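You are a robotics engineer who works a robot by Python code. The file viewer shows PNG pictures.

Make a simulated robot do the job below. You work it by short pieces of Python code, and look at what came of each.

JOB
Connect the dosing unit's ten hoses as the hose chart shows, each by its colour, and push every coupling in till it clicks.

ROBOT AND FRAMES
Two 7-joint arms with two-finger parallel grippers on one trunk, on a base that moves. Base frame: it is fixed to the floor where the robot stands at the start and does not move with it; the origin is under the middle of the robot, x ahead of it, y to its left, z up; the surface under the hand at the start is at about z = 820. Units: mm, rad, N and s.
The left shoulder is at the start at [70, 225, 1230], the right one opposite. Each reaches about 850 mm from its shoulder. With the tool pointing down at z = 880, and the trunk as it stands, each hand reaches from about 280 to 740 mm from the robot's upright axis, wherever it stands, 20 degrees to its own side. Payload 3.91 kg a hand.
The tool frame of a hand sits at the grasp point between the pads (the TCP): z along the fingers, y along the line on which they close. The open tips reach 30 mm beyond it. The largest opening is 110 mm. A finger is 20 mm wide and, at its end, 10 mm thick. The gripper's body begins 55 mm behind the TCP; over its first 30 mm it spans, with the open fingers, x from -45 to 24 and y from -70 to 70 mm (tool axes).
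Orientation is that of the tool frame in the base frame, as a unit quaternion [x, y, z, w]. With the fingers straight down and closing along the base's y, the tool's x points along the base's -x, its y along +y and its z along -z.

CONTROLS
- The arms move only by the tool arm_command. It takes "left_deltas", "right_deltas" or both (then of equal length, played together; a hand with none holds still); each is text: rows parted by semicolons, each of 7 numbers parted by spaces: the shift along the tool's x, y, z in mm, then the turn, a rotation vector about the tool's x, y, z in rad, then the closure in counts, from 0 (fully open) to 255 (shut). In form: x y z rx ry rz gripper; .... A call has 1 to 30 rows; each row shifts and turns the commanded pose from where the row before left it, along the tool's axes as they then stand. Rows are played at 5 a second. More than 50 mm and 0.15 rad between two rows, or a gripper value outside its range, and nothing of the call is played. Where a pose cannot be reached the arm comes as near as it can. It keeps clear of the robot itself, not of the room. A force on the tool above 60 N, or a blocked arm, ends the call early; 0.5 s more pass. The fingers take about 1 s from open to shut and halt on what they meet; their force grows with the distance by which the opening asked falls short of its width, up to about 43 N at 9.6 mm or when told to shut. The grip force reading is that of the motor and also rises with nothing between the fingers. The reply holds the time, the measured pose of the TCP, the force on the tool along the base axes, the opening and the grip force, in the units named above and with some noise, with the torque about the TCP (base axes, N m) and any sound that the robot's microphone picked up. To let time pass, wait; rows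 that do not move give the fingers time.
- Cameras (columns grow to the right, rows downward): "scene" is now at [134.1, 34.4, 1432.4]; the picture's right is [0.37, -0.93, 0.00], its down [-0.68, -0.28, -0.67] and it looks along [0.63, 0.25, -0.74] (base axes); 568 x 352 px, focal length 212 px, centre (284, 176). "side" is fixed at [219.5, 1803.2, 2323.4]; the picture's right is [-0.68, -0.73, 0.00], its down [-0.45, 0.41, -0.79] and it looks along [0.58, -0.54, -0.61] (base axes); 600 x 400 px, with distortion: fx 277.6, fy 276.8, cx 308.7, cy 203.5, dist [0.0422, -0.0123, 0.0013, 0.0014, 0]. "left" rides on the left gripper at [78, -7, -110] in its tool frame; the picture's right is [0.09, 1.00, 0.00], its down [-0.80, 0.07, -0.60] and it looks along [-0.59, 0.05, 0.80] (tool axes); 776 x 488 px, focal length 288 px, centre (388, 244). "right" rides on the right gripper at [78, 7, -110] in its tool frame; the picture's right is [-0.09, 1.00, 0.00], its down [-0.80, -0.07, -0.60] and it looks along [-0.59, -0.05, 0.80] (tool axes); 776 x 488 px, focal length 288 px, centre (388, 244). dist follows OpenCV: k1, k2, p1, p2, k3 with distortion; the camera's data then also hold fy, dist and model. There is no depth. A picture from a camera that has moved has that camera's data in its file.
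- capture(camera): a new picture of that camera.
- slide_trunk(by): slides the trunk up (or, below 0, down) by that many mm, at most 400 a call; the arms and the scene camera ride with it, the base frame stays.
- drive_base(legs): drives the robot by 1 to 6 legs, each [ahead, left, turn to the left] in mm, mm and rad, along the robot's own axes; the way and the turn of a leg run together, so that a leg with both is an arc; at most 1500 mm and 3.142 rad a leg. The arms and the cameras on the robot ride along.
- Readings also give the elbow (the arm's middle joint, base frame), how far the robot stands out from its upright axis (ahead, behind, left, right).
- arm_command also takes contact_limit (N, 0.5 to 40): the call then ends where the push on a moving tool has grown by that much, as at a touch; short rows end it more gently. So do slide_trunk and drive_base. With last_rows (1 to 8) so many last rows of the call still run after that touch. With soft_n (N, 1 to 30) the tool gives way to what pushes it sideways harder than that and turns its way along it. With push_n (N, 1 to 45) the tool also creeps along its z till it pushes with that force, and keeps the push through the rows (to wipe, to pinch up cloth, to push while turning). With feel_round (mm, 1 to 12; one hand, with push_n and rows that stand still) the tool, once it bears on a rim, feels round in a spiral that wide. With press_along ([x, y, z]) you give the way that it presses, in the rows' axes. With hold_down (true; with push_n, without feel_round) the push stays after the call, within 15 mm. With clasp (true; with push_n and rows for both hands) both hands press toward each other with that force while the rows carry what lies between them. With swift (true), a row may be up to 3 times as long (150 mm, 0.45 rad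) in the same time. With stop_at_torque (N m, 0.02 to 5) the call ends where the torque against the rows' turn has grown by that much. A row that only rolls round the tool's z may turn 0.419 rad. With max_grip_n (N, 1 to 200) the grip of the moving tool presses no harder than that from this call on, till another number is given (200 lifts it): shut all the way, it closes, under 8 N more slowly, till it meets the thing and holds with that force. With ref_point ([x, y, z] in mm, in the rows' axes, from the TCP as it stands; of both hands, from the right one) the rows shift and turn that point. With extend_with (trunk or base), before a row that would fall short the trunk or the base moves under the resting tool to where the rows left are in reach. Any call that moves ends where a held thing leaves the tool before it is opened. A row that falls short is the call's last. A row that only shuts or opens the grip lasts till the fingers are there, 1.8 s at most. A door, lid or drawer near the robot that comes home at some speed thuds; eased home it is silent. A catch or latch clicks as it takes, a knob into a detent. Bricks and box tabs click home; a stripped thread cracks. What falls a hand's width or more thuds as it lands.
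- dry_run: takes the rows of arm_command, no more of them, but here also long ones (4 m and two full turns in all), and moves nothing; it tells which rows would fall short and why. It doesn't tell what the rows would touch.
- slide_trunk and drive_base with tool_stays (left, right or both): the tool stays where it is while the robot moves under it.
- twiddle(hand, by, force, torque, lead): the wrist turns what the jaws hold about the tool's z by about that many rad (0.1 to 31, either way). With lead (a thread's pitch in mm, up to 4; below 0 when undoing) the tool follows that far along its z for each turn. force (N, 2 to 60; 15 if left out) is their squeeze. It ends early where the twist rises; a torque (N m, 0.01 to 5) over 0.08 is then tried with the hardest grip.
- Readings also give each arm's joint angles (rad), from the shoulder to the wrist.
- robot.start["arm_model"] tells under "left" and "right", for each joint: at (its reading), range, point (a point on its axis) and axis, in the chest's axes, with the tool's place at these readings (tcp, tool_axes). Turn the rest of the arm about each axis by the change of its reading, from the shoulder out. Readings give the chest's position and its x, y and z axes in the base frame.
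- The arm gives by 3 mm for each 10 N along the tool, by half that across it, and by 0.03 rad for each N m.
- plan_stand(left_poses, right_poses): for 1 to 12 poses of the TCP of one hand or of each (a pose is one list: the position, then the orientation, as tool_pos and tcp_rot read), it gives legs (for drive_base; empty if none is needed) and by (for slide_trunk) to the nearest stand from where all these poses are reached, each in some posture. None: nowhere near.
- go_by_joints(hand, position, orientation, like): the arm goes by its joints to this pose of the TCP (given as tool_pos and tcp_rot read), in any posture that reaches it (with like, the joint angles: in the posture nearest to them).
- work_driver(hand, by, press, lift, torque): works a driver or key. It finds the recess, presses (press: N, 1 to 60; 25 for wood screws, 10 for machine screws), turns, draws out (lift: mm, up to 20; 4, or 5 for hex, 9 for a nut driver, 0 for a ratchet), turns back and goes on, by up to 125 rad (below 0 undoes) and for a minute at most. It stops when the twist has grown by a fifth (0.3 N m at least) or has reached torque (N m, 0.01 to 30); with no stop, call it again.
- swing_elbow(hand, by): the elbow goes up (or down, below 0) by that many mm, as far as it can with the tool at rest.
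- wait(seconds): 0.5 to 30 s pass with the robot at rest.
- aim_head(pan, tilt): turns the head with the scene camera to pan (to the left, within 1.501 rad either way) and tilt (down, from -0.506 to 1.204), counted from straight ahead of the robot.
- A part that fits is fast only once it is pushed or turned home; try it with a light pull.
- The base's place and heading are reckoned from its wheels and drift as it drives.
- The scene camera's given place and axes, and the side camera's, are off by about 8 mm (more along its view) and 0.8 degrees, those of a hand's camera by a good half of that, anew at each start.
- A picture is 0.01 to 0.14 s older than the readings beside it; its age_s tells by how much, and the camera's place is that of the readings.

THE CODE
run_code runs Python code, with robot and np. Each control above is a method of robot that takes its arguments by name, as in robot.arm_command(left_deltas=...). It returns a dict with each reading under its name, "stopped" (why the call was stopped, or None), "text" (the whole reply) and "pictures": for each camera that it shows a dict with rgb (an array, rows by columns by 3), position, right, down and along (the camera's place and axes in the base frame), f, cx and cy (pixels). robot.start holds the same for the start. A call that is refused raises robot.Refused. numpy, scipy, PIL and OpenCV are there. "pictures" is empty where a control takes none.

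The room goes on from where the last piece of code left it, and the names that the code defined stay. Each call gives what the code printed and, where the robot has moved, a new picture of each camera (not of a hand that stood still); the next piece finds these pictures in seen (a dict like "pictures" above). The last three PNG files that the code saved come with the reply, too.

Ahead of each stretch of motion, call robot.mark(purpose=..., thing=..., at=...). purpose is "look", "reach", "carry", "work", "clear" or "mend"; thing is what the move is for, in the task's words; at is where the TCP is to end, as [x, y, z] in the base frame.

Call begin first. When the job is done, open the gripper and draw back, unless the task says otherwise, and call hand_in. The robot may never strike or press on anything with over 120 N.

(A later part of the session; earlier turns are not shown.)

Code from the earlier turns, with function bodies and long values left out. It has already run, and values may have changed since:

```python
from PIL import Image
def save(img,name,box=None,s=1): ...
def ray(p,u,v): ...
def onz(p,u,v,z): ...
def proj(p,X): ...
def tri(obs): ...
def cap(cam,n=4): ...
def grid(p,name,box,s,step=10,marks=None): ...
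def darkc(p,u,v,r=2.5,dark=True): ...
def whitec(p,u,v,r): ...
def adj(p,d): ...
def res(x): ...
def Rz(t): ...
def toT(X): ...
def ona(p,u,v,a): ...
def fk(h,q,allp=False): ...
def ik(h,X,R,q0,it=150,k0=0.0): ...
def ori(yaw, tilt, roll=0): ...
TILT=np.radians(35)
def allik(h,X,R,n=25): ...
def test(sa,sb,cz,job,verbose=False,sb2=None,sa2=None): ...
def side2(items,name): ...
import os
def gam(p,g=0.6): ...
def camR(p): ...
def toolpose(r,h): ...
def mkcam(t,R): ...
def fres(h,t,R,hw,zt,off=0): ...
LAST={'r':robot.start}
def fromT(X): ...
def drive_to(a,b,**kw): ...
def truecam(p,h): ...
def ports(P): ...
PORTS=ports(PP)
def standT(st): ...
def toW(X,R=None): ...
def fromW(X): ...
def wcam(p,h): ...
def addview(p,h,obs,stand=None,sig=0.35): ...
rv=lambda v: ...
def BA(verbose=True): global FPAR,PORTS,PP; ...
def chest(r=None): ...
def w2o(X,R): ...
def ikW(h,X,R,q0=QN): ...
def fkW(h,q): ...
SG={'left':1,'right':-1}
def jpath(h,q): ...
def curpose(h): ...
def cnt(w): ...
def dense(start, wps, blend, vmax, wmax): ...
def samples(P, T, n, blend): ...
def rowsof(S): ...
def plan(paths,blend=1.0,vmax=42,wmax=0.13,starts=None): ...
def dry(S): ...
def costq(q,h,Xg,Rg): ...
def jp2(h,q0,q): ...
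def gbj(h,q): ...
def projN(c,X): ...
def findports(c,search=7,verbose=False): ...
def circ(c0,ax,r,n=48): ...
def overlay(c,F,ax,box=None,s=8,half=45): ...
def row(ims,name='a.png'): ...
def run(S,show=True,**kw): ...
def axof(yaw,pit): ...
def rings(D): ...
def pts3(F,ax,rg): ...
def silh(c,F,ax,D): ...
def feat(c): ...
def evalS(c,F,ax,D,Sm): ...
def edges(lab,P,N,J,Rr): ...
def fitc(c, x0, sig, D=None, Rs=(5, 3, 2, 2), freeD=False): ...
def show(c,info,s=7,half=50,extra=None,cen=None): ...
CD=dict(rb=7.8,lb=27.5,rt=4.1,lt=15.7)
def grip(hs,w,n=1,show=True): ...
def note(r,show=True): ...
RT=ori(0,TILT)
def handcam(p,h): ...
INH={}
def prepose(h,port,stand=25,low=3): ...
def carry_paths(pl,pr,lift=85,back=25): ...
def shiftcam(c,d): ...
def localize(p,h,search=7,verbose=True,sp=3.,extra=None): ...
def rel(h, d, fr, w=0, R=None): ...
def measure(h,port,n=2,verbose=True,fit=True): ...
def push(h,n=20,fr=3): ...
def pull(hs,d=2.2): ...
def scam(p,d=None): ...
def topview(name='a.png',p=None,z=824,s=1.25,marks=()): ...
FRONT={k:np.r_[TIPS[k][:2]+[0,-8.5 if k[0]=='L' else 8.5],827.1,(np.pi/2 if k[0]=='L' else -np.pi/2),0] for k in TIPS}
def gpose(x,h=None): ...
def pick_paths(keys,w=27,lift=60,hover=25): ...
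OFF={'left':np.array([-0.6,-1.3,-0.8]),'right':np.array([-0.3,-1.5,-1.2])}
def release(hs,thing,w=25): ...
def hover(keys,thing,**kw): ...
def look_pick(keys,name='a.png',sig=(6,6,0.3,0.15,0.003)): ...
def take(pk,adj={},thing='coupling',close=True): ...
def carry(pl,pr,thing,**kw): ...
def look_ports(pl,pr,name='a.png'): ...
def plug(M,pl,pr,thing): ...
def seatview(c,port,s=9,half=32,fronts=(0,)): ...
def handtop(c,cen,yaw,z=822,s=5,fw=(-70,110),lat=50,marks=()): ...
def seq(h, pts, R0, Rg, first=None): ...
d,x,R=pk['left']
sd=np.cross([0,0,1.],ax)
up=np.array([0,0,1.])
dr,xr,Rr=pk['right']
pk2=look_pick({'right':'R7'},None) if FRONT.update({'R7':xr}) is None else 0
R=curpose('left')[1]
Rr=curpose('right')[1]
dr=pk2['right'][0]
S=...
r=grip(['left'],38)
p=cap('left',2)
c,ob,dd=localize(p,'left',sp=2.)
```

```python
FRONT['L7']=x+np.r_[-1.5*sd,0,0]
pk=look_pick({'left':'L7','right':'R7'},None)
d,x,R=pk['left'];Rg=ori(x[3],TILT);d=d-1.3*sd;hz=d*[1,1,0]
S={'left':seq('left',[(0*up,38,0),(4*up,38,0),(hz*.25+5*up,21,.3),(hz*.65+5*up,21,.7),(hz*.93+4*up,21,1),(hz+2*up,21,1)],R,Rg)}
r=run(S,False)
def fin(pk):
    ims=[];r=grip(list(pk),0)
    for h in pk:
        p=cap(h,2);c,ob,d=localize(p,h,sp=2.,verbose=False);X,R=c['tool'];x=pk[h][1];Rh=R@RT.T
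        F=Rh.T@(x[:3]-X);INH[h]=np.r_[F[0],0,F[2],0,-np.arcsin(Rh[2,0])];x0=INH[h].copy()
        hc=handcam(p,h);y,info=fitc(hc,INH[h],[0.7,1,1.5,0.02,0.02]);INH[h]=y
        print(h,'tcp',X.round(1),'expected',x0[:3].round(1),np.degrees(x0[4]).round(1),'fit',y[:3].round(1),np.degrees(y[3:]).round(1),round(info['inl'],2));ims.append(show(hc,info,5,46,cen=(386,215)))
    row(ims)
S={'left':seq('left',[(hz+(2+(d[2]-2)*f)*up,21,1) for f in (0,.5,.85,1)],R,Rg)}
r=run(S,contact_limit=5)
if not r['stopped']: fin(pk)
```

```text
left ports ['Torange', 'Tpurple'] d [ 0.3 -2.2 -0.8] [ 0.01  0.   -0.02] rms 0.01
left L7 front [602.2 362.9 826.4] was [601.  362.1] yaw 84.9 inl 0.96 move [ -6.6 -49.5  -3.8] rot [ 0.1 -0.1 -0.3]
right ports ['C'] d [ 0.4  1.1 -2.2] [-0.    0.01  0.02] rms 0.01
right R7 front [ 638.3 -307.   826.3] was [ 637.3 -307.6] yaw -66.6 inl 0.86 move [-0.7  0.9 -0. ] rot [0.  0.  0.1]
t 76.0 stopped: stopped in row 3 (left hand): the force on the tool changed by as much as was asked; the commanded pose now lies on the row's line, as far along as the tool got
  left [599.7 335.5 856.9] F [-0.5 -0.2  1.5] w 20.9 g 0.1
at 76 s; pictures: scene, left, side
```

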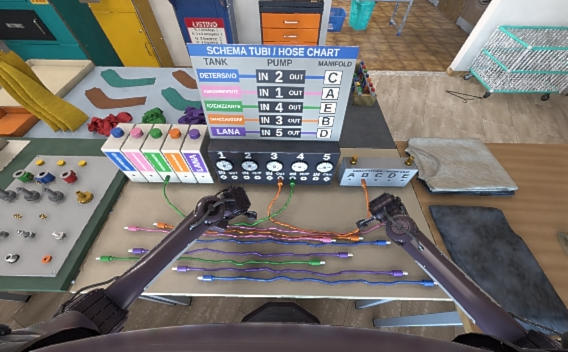

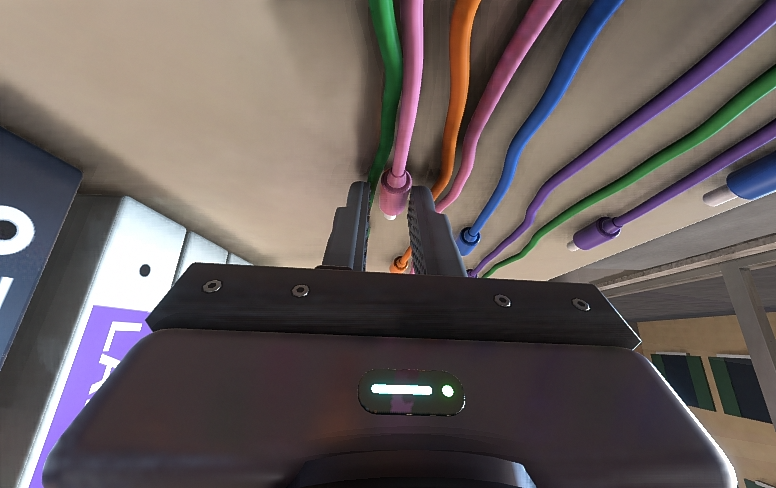

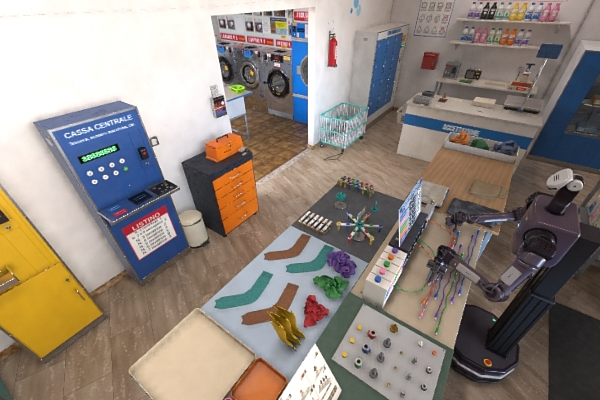

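```python
p=cap('left',3);c,ob,dd=localize(p,'left',sp=2.);print(c['tool'][0])
x2,info=fitc(c,x,np.array([3,3,.3,.1,.003]));print(x2[:3],np.degrees(x2[3]),info['inl'])
im1=Image.fromarray(gam(c,0.7)['rgb']).crop((330,130,470,280)).resize((840,900),Image.BICUBIC)
row([im1,handtop(c,x2,x2[3],fw=(-70,110))])
```

```text
left ports ['Tpurple'] d [-0.2 -1.8 -1.2] [-0.    0.01 -0.01] rms 0.01
[600.79 332.98 854.26]
[600.78 361.44 826.37] 85.40501529284353 0.9292929292929293
at 76 s; pictures: a.png
```

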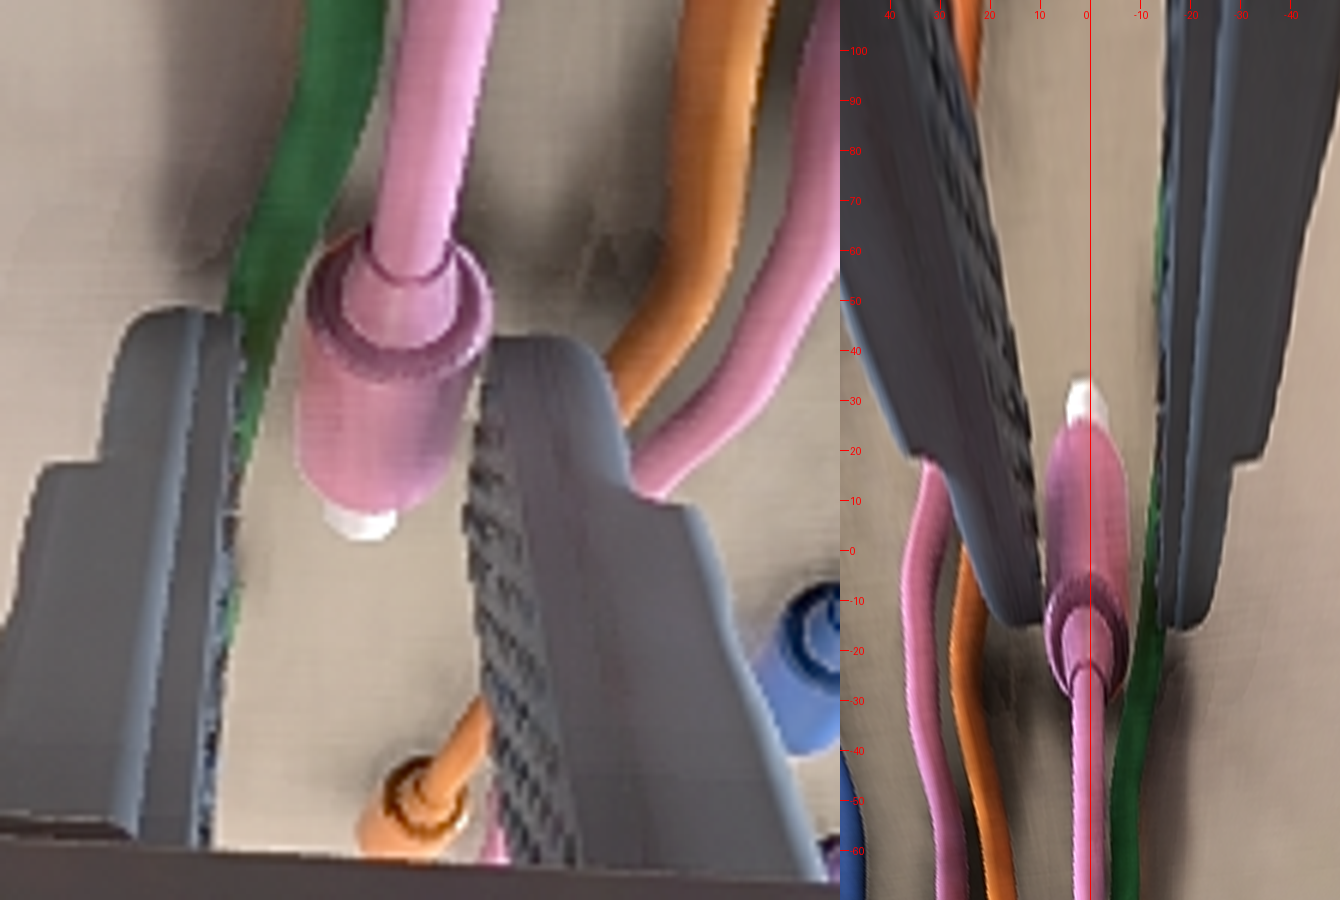

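```python
robot.mark(purpose='mend',thing='pink hose coupling lying between two hoses',at=fromW(gpose(x2)[0]).tolist())
X,R=c['tool'];ax=axof(x2[3],0);sd=np.cross([0,0,1.],ax);Gp=gpose(x2)[0]-X;Rg=ori(x2[3],TILT)
A=Gp+53*ax+4.5*sd;hz=A*[1,1,0];fwd=(A@ax)*ax
S={'left':seq('left',[(0*up,21,0),(fwd*.15+4*up,21,0),(fwd*.6+5*up,21,.5),(fwd+5*up,21,1),(hz+5*up,1,1),(hz+5*up,1,1),(hz+4*up,1,1)],R,Rg)}
r=run(S,False)
S={'left':seq('left',[(hz+(4+(A[2]+0.3-4)*f)*up,1,1) for f in (0,.5,.85,1)],R,Rg)}
r=run(S,contact_limit=5)
if not r['stopped']:
    B=A-5*sd
    S={'left':seq('left',[(A,1,1),(A-2.5*sd,22,1),(B,22,1),(B,22,1)],R,Rg)};r=run(S)
p=cap('left',2);c,ob,dd=localize(p,'left',sp=2.);print(c['tool'][0])
row([handtop(c,x2,x2[3],fw=(-60,70))])
```

```text
t 78.5 stopped: None
  left [597.6 388.  851. ] F [ 0.4  0.5 -0.5] w 0.2 g 33.0
t 79.3 stopped: None
  left [603.3 386.6 850.3] F [ 0.2 -0.2  0.3] w 21.9 g 0.1
left ports ['Torange', 'Tpurple'] d [-0.1 -2.4 -0.5] [ 0.02 -0.   -0.01] rms 0.02
[603.36 384.36 849.48]
at 79 s; pictures: scene, left, side, a.png
```

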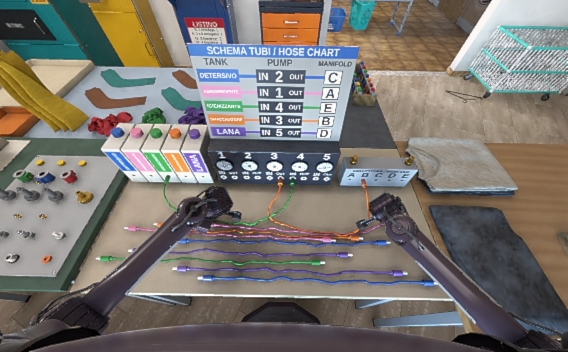

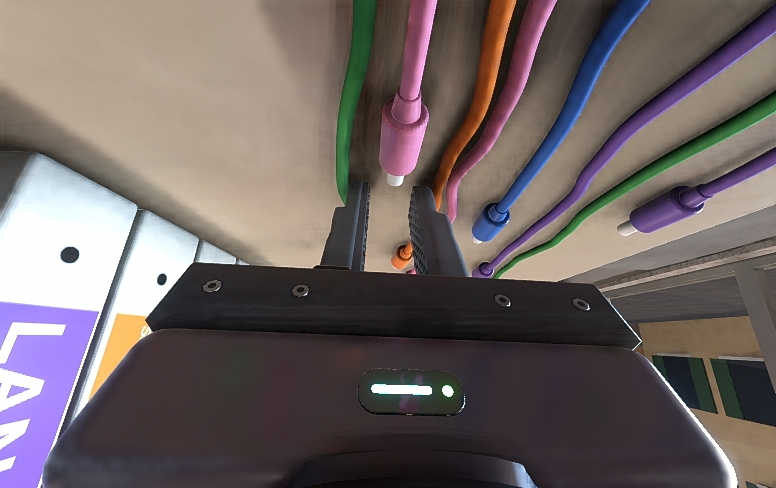

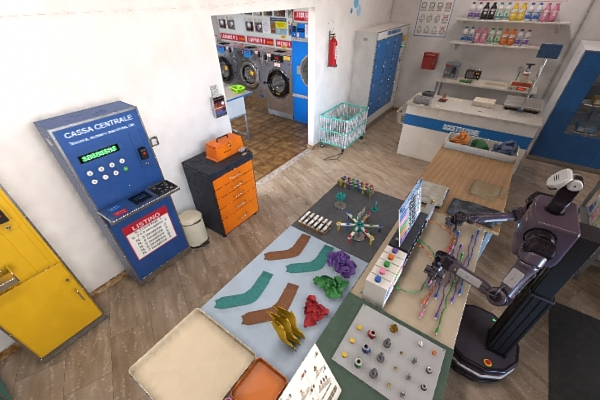

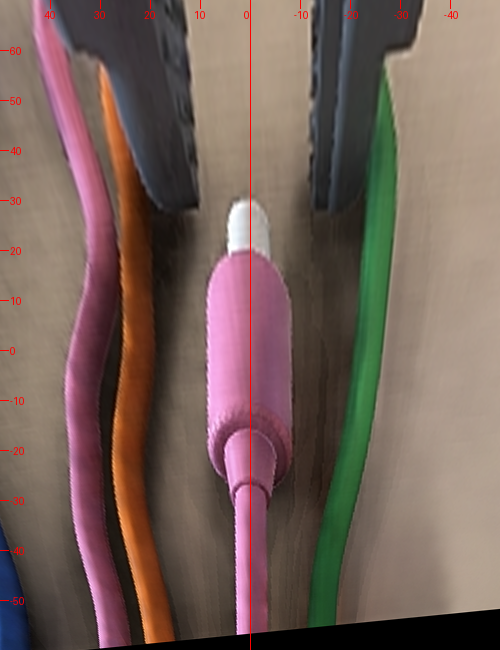

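```python
robot.mark(purpose='reach',thing='pink hose couplings',at=fromW(gpose(x2)[0]).tolist())
FRONT['L7']=x2;pk=look_pick({'left':'L7','right':'R7'},None)
d,x,R=pk['left'];d=d-0.7*sd;d[2]=0.2
S={'left':seq('left',[(d*f,22,f) for f in np.linspace(0,1,11)],R,ori(x[3],TILT))}
r=run(S,contact_limit=5)
if not r['stopped']:
    p=cap('left',2);c,ob,dd=localize(p,'left',sp=2.);x3,info=fitc(c,x,np.array([3,3,.3,.1,.003]));print(x3[:3],c['tool'][0],info['inl'])
    im0=show(c,info,5,60)
    if np.linalg.norm((gpose(x3)[0]-c['tool'][0]))<3: pk['left']=(0,x3,R);fin(pk)
    im0.save('b.png')
```

```text
left ports ['Torange', 'Tpurple'] d [-0.1 -2.4 -0.5] [ 0.02 -0.   -0.01] rms 0.02
left L7 front [601.2 362.5 826.5] was [600.8 361.4] yaw 85.8 inl 0.96 move [ -4.4 -52.2   0.3] rot [-0.1  0.2  0.5]
right ports ['C'] d [ 0.4  1.1 -2.2] [-0.    0.01  0.02] rms 0.01
right R7 front [ 638.3 -307.1  826.3] was [ 637.3 -307.6] yaw -66.5 inl 0.81 move [-0.9  0.5 -0. ] rot [0.1 0.  0.2]
t 81.9 stopped: None
  left [598.2 333.4 851.1] F [-0.4 -0.2  0.2] w 21.9 g 0.0
left ports ['Tpurple'] d [-0.1 -1.8 -1. ] [-0.    0.   -0.01] rms 0.0
[600.91 361.58 826.02] [599.26 331.05 849.4 ] 0.9893617021276596
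t 82.6 stopped: None
  > left_mean force: [-0.54, 0.19, -0.05]
  > right_mean force: [-0.08, 0.15, 0.19]
  left [599.1 334.6 852.1] F [-0.2  0.7 -0.5] w 14.2 g 43.5
  right [ 626.  -281.5  851.3] F [-0.4 -1.  -0.2] w 14.3 g 42.6
left tcp [600.7 331.3 850.4] expected [ 30.3   0.  -24.2] 0.3 fit [ 30.9   0.  -24.2] [-0.1  0.2] 0.73
right tcp [ 626.8 -280.   850. ] expected [ 29.4   0.  -23.7] 0.0 fit [ 30.2  -0.6 -24.4] [-1.6 -1.4] 0.42
at 83 s; pictures: scene, right, left, side, a.png, b.png
```

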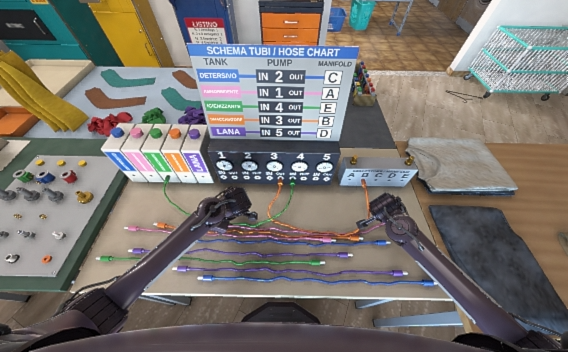

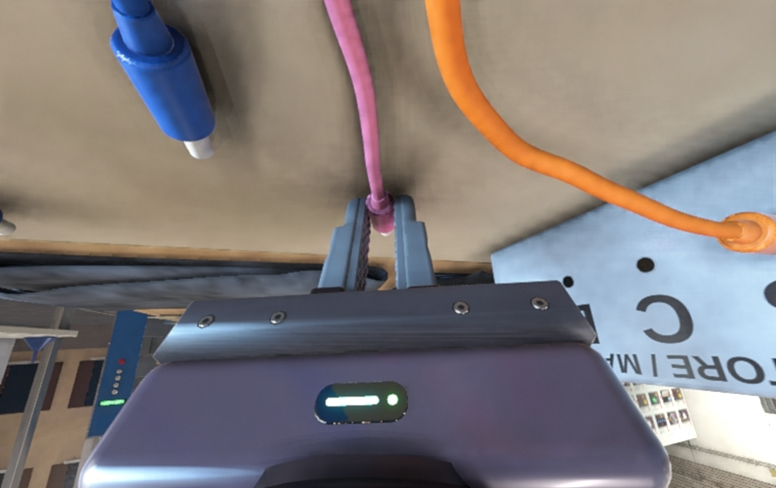

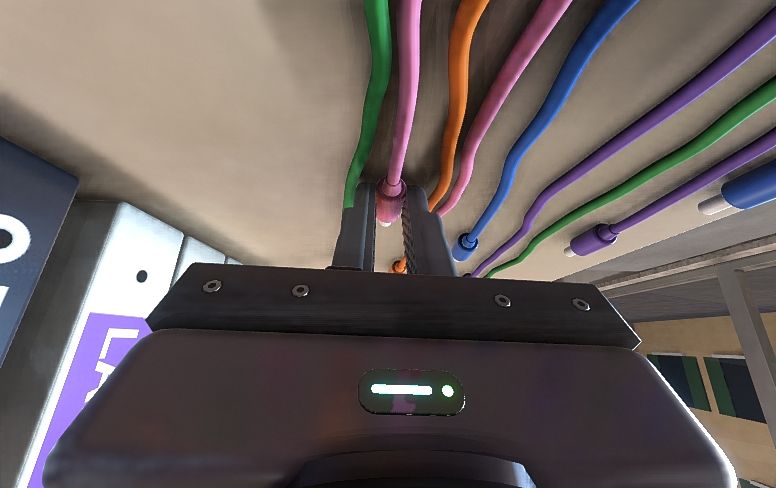

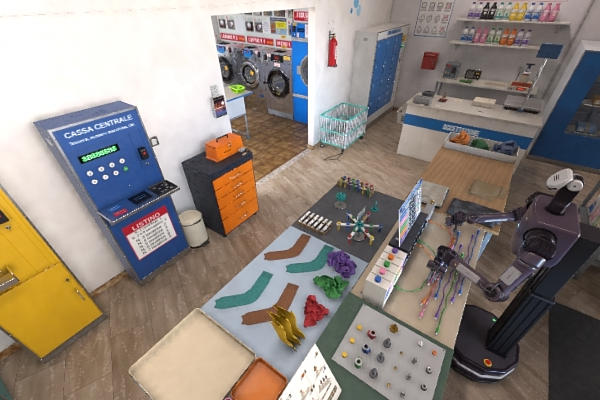

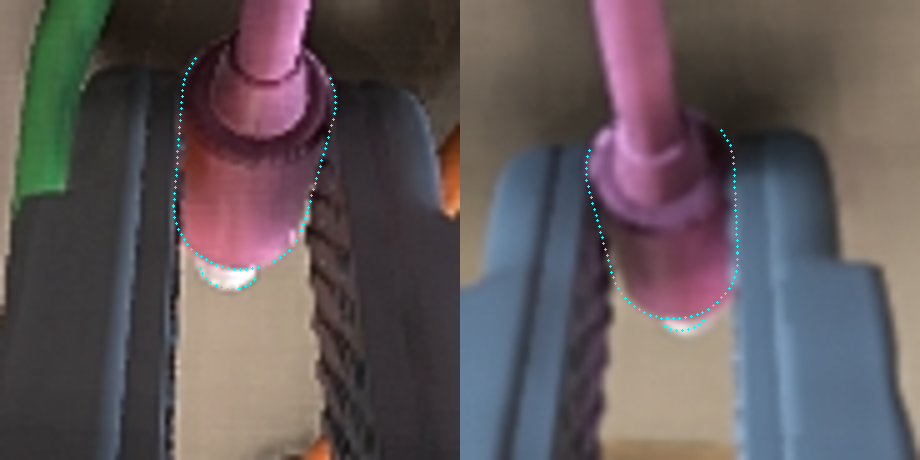

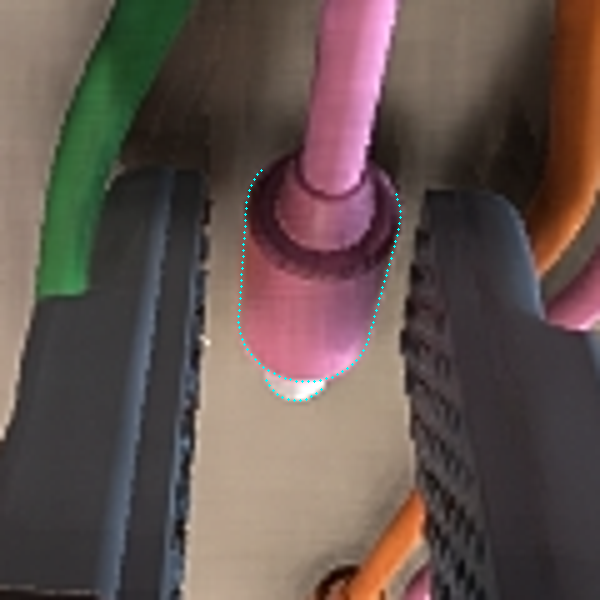

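```python
def prepose(h,port,stand=21,low=3):
    return PORTS[port]-OFF[h]-INH[h][:3]-[CD['lt']+stand,0,low]
def carry_paths(pl,pr,lift=90,amid=680,shift=1.0):
    paths={};cp={h:curpose(h) for h in ['left','right']};E={'left':prepose('left',pl),'right':prepose('right',pr)}
    db=shift*((E['left'][1]+E['right'][1])-(cp['left'][0][1]+cp['right'][0][1]))/2
    for h in cp:
        X,R=cp[h];ax=(R@RT.T)[:,0];yaw=np.arctan2(ax[1],ax[0]);e=E[h]
        p1=X+[4,-SG[h]*2,45];p1b=np.array([X[0]+0.3*(amid-X[0]),X[1]+0.3*db-SG[h]*5,X[2]+lift])
        p2=np.array([amid,X[1]+db-SG[h]*10,X[2]+lift-12])
        p3=np.array([(amid+e[0])/2-4,(p2[1]+e[1])/2,e[2]+26]);p4=e+[-8,0.06*(p2[1]-e[1]),14]
        paths[h]=[(p1,ori(yaw*0.98,TILT),0,0.8),(p1b,ori(yaw*0.92,TILT),0),(p2,ori(yaw*0.85,TILT),0),(p3,ori(yaw*0.42,TILT),0),(p4,ori(yaw*0.04,TILT),0),(e,ori(0,TILT),0,0.6)]
    return paths
M=carry('O1','A','pink hose to pump 1 OUT and manifold A')
topview('b.png');
```

```text
t 86.3 stopped: None
  left [707.  289.  882.3] F [-0.7 -1.3  0.1] w 14.1 g 42.8
  right [ 710.6 -151.5  883.8] F [ 0.6 -0.1 -0.4] w 14.1 g 43.0
left ports ['Torange', 'Tpurple', 'O1', 'I2', 'O2', 'I3'] d [-0.4  0.3 -0.3] [-0.04 -0.   -0.11] rms 0.06
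  left O1 inhand [ 31.1  -0.  -24.2] [-0.2  0. ] inl 0.7 tip-port [-24.    1.7  -5.2] axis [ 1. -0. -0.]
right ports ['O4', 'I5', 'O5', 'A', 'C', 'D', 'E'] d [-0.6 -0.4 -1.4] [-0.05  0.   -0.03] rms 0.05
  right A inhand [ 30.9  -0.1 -24.5] [-0.4 -2.1] inl 0.7 tip-port [-22.7   1.2  -4.5] axis [ 1.   -0.01 -0.04]
at 87 s; pictures: scene, right, left, side, a.png, b.png
```

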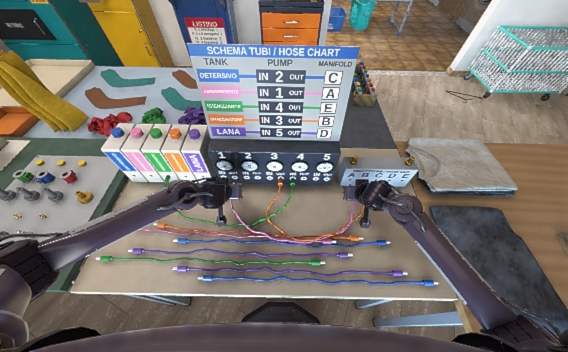

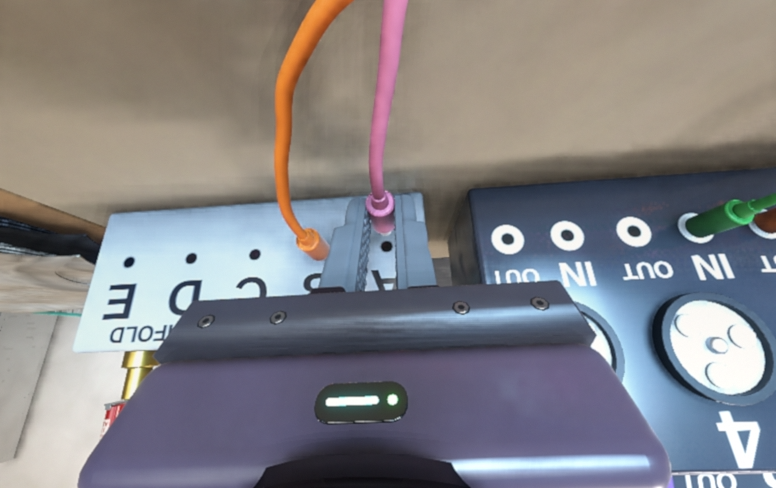

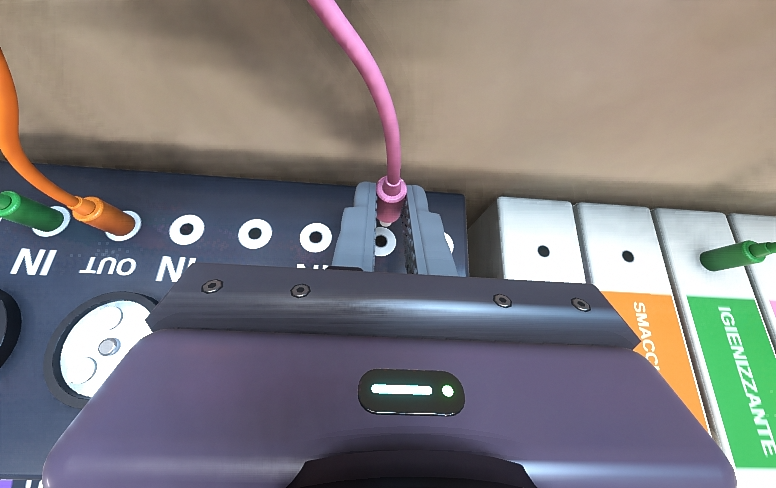

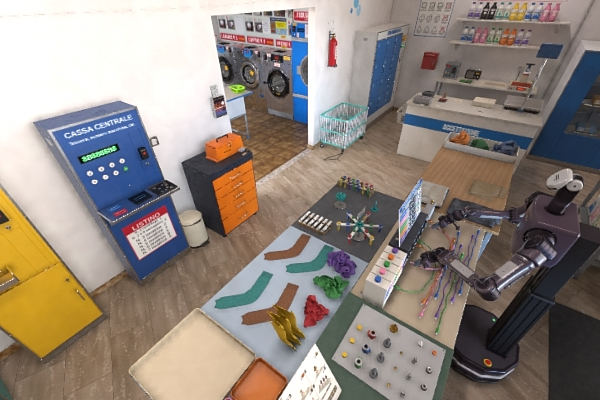

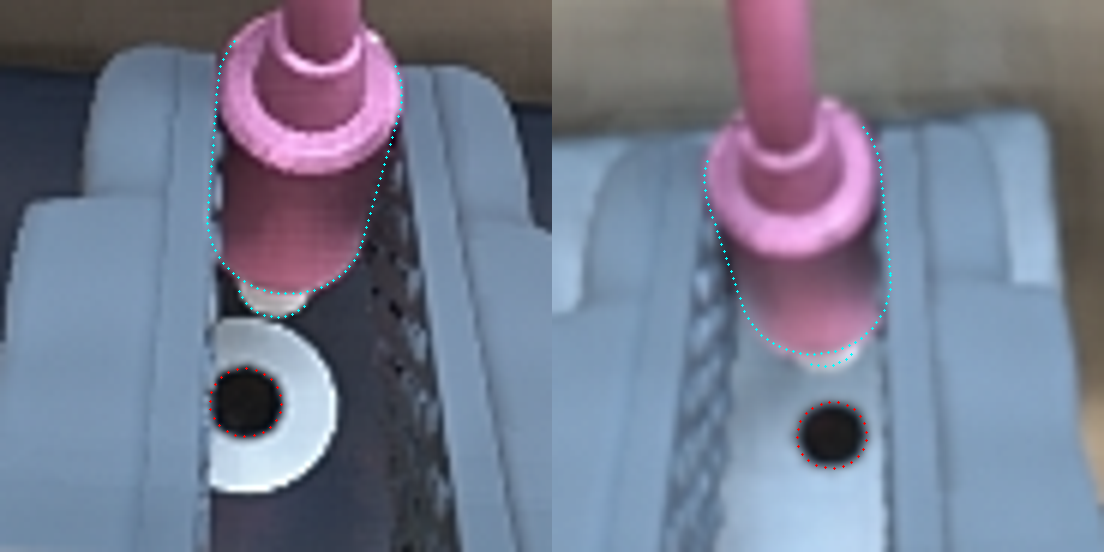

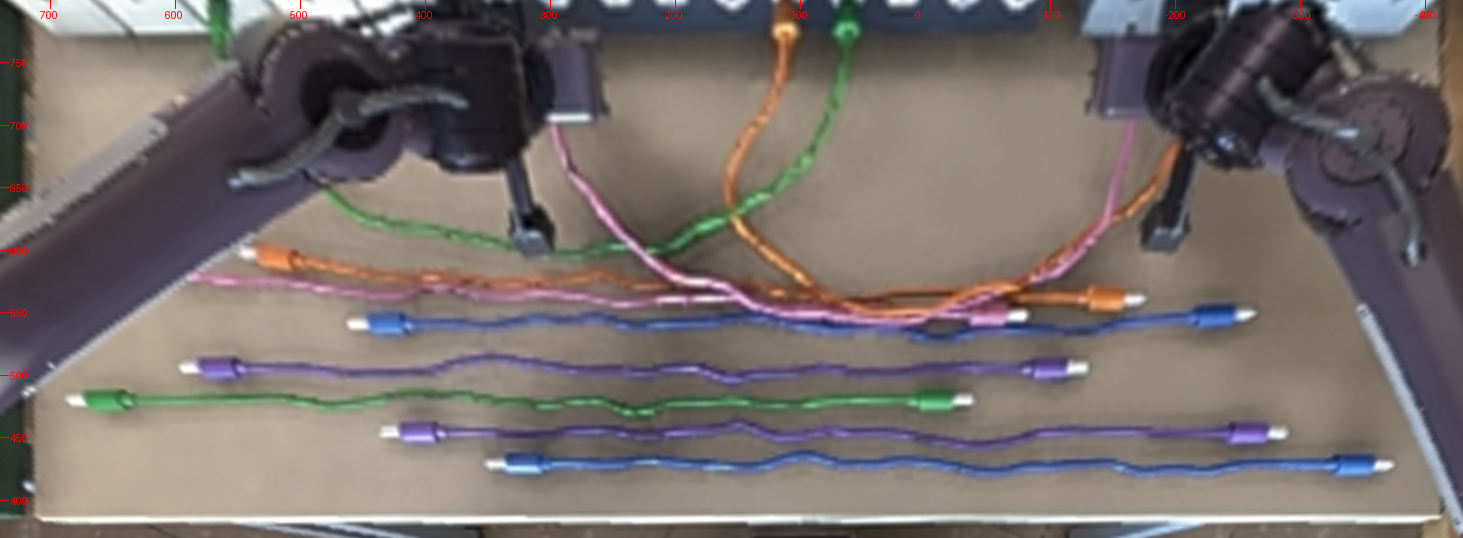

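```python
def plug(M,pl,pr,thing,pit=1.0):
    P={h:p for h,p in [('left',pl),('right',pr)] if p}
    h0=next(iter(P))
    robot.mark(purpose='work',thing=thing,at=fromW(PORTS[P[h0]]-INH[h0][:3]).tolist())
    S={}
    for h in P:
        e,_,_,x,ax=M[h];R=curpose(h)[1];Rh=R@RT.T;t=Rh@(x[:3]+CD['lt']*axof(*x[3:]))
        ax=Rh@axof(0.3*x[3],0.5*x[4]);w=np.cross(ax,axof(0,np.radians(pit)));w*=min(1,0.06/np.linalg.norm(w));dR=rv(w)
        d=np.array([-3.5,0,0.2])-e+t-dR@t
        S[h]=[(d*f,rv(w*f)@R,0) for f in (0,.35,.8,1)]
    r=run(S,False)
    if r['stopped'] or max(np.linalg.norm(r[h+'_contact_force']) for h in P)>4: note(r);return False
    for h,p in P.items():
        e,_,_,x,_=measure(h,p,verbose=False);INH[h]=x
        if np.hypot(e[1],e[2])>2.2:
            note(robot.arm_command(**{h+'_deltas':rel(h,[0,-e[1],-e[2]],[1])[0]}),False)
        r=note(robot.arm_command(**{h+'_deltas':'; '.join(['0 0 0 0 0 0 255']*2)},push_n=20,feel_round=3,press_along=((RT.T@axof(0,-np.radians(pit)))).round(4).tolist()),False)
        print('   ',r['time_s'],[l for l in r['text'].split('\n') if 'heard' in l or 'first touch' in l],r['stopped'][:75] if r['stopped'] else None)
        if 'snap' not in r['text'] and 'click' not in r['text']: print('NO SNAP',h);note(r);measure(h,p);return False
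    robot.mark(purpose='work',thing='light pull on the '+thing,at=fromW(curpose(h0)[0]).tolist())
    kw={h+'_deltas':'; '.join(rel(h,[-6,0,0],[.5,.5,0,0])) for h in P}
    r=note(robot.arm_command(**kw),False)
    good=True
    for h,p in P.items():
        f=toT(r[h+'_mean force'])[0];dep=measure(h,p,verbose=False,fit=False)[0][0];print('PULL',h,round(f,1),round(toT(r[h+'_contact_force'])[0],1),'depth',round(dep,1));good&=bool(f>2.5 and dep>10.5)
    return good
ok=plug(M,'O1','A','pink hose couplings');print(ok)
topview();
```

```text
left O1 inhand [ 31.3  -0.1 -24.4] [-0.3  0.7] inl 0.77 tip-port [-2.9 -0.4 -0. ] axis [ 1.   -0.01  0.03]
    91.3 ['the left tool went since the first touch: [15.0, 3.4, 2.1]', 'heard: snap'] stopped in row 2 (left hand): it sank and bears again, or is held from two 
  right A inhand [ 30.8  -0.5 -24.4] [-1.5 -2.2] inl 0.71 tip-port [-3.9 -0.4  1.1] axis [ 1.   -0.03  0.  ]
    95.4 ['the right tool went since the first touch: [11.3, 2.9, 2.3]', 'heard: snap'] stopped in row 2 (right hand): it sank and bears again, or is held from two
  left O1 inhand [ 31.3  -0.1 -24.4] [-0.3  0.7] inl 0 tip-port [13.7 -0.2  0.9] axis [ 1.   -0.01 -0.  ]
PULL left 4.8 6.2 depth 13.7
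  right A inhand [ 30.8  -0.5 -24.4] [-1.5 -2.2] inl 0 tip-port [11.5 -0.5  0.9] axis [ 1.   -0.03 -0.05]
PULL right 5.9 5.5 depth 11.5
True
at 96 s; pictures: scene, right, left, side, a.png
```

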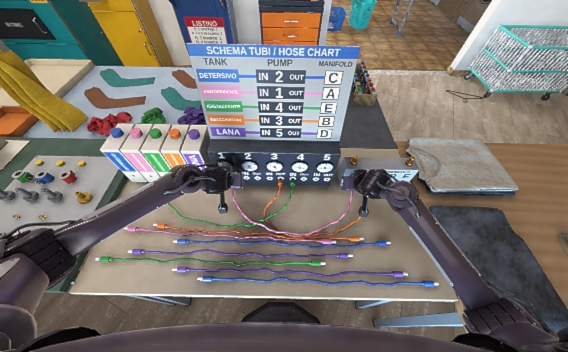

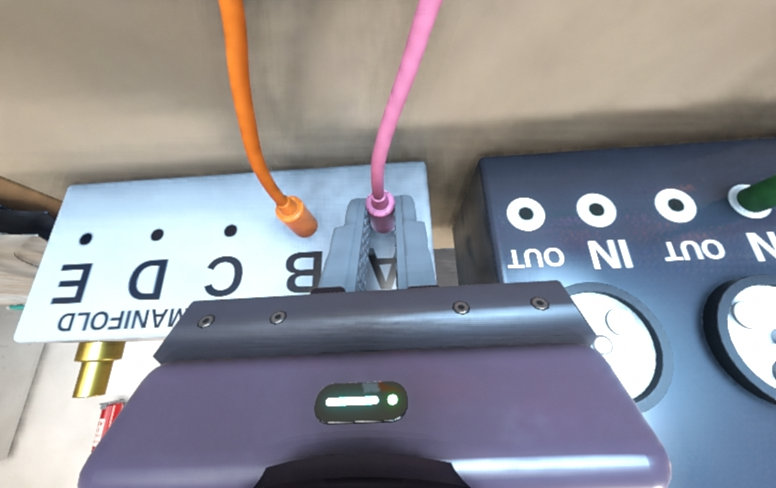

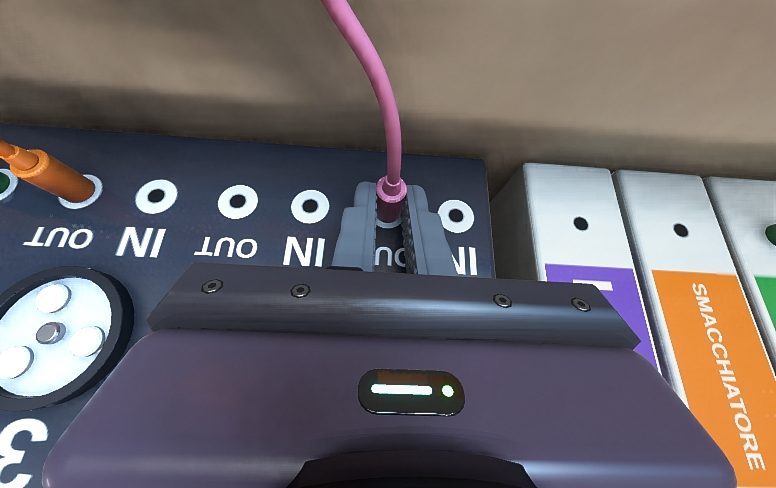

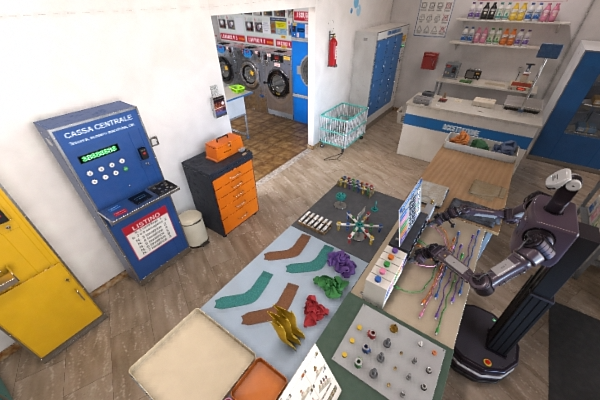

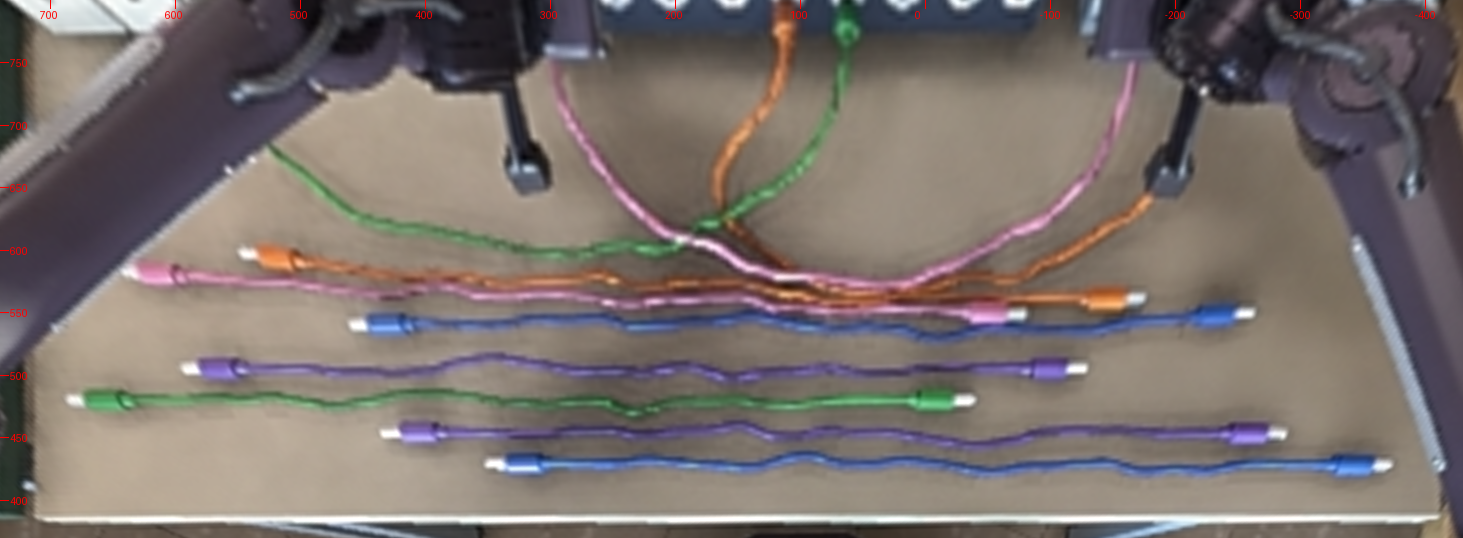

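```python
FRONT['R4'][:2]=[547,-243];FRONT['R4'][3]=np.radians(-86)
release(['left','right'],'pink hose')
keys={'left':'L4','right':'R4'}
r=hover(keys,'blue hose couplings',w=22,hover=26)
pk=look_pick(keys,sig=(8,8,0.3,0.25,0.003))
```

```text
t 102.4 stopped: None
  left [536.9 411.4 876.7] F [-0.6  0.1  0.3] w 21.9 g 0.1
  right [ 544.9 -213.9  873.6] F [1.  0.2 0.6] w 22.1 g 0.1
left ports ['Tpink'] d [-0.3 -1.4 -0.3] [ 0.01 -0.01 -0.01] rms 0.01
left L4 front [541.  441.1 826.7] was [539.3 441.2] yaw 90.3 inl 0.99 move [  3.4   1.8 -25.3] rot [-0.1 -0.4  0.3]
right ports ['C', 'D', 'E'] d [ 0.3  0.9 -1.4] [-0.01  0.    0.02] rms 0.02
right R4 front [ 549.6 -241.   826.8] was [ 547. -243.] yaw -85.5 inl 0.98 move [  1.4   0.7 -22.5] rot [-0.  -0.2  0.7]
at 102 s; pictures: scene, right, left, side, a.png
```

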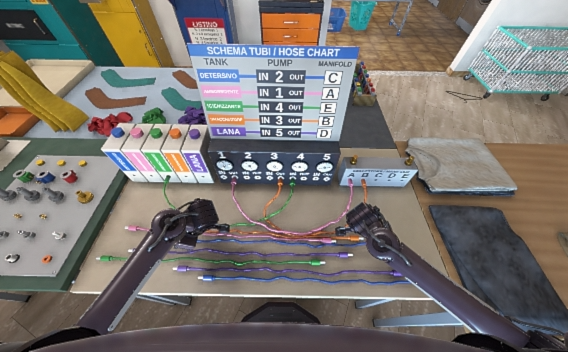

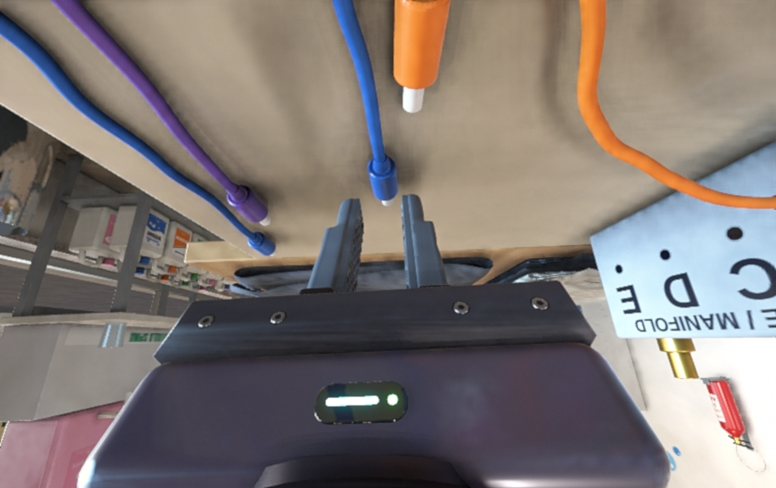

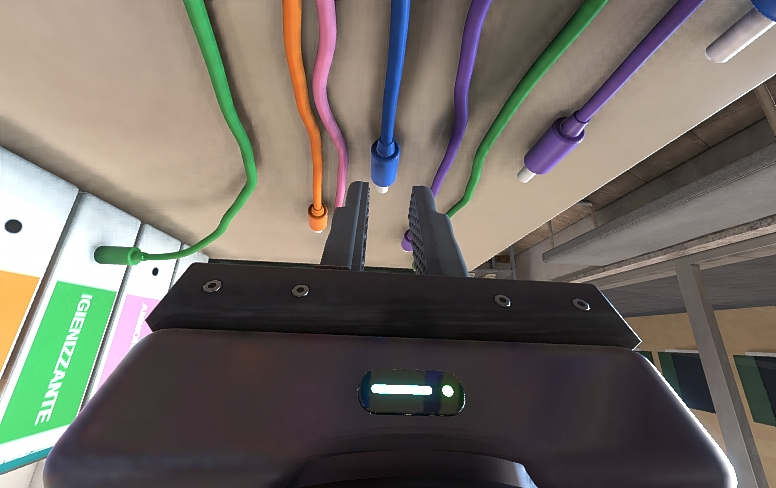

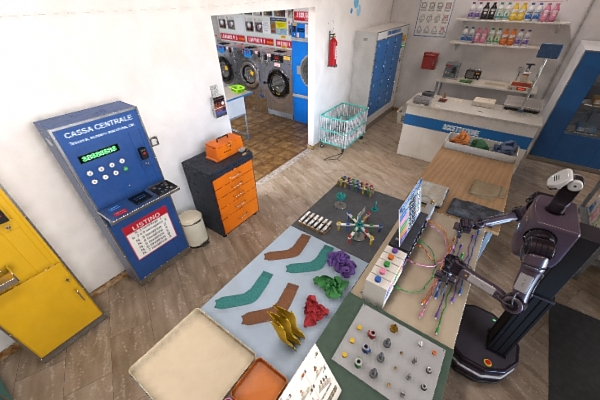

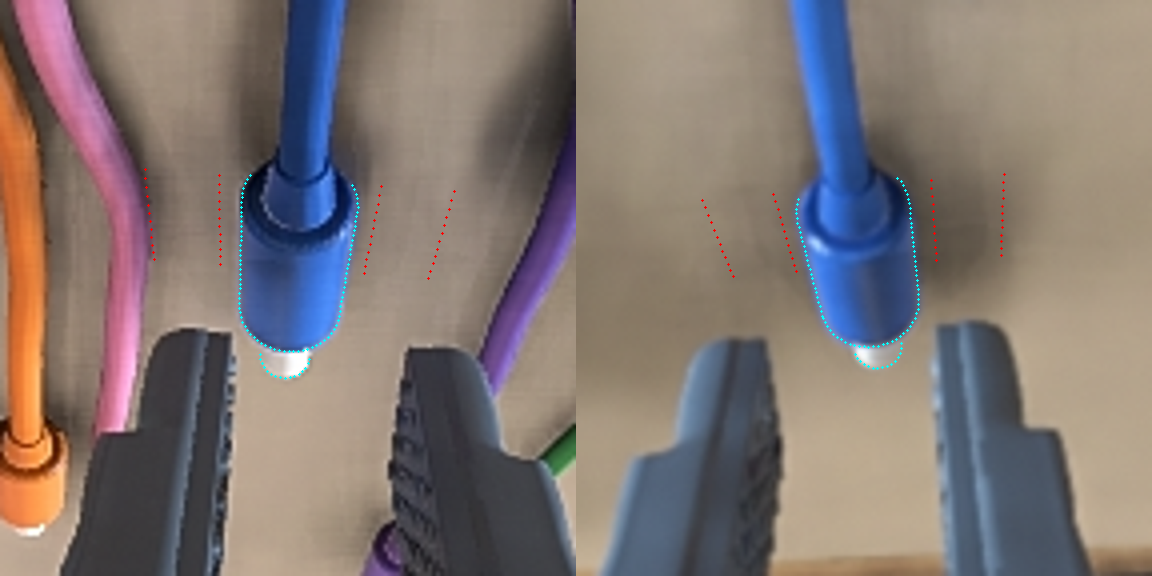

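```python
ok=take(pk,{'left':[-1.3,0,0]})
if ok and all(13<LAST['r'][h+'_width']<15.5 for h in pk):
    os.replace('a.png','c.png')
    M=carry('O2','C','blue hose to pump 2 OUT and manifold C',lift=100)
    topview('b.png',z=827)
```

```text
t 104.6 stopped: None
  > left_mean force: [0.15, -0.05, 0.06]
  > right_mean force: [0.0, -0.3, -0.14]
  left [539.2 412.4 851.5] F [ 0.9 -0.3 -0.1] w 13.9 g 43.3
  right [ 544.9 -210.8  852.4] F [-1.3  0.6  0.3] w 14.2 g 43.3
NO PORTS left
left tcp [538.4 410.2 850.1] expected [ 30.7   0.  -23.6] -0.3 fit [ 30.7   0.1 -24. ] [0.  0.1] 0.82
right tcp [ 546.3 -209.9  850.8] expected [ 31.2   0.  -24. ] 0.1 fit [ 31.6  -0.1 -24.3] [ 0.2 -0.2] 0.65
t 108.9 stopped: None
  left [707.7 199.  883.1] F [ 0.5  0.1 -0.5] w 14.0 g 42.5
  right [ 707.9 -253.5  883. ] F [ 0.3 -0.8 -0.4] w 14.2 g 42.7
left ports ['Torange', 'Tpurple', 'I1', 'O2', 'I3', 'O4', 'I5'] d [-1.   0.5 -1.1] [ 0.02  0.   -0.11] rms 0.06
  left O2 inhand [ 30.6   0.4 -24. ] [0.9 1.5] inl 0.81 tip-port [-23.1   0.8  -3.3] axis [1.   0.01 0.03]
right ports ['I5', 'O5', 'C', 'D', 'E'] d [-1.4 -3.2 -1.9] [ 0.04  0.   -0.04] rms 0.08
  right C inhand [ 32.3  -0.1 -24.8] [-0.6 -1.4] inl 0.6 tip-port [-22.7  -0.   -4.4] axis [ 1.   -0.01 -0.02]
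at 109 s; pictures: scene, right, left, side, c.png, a.png, b.png
```

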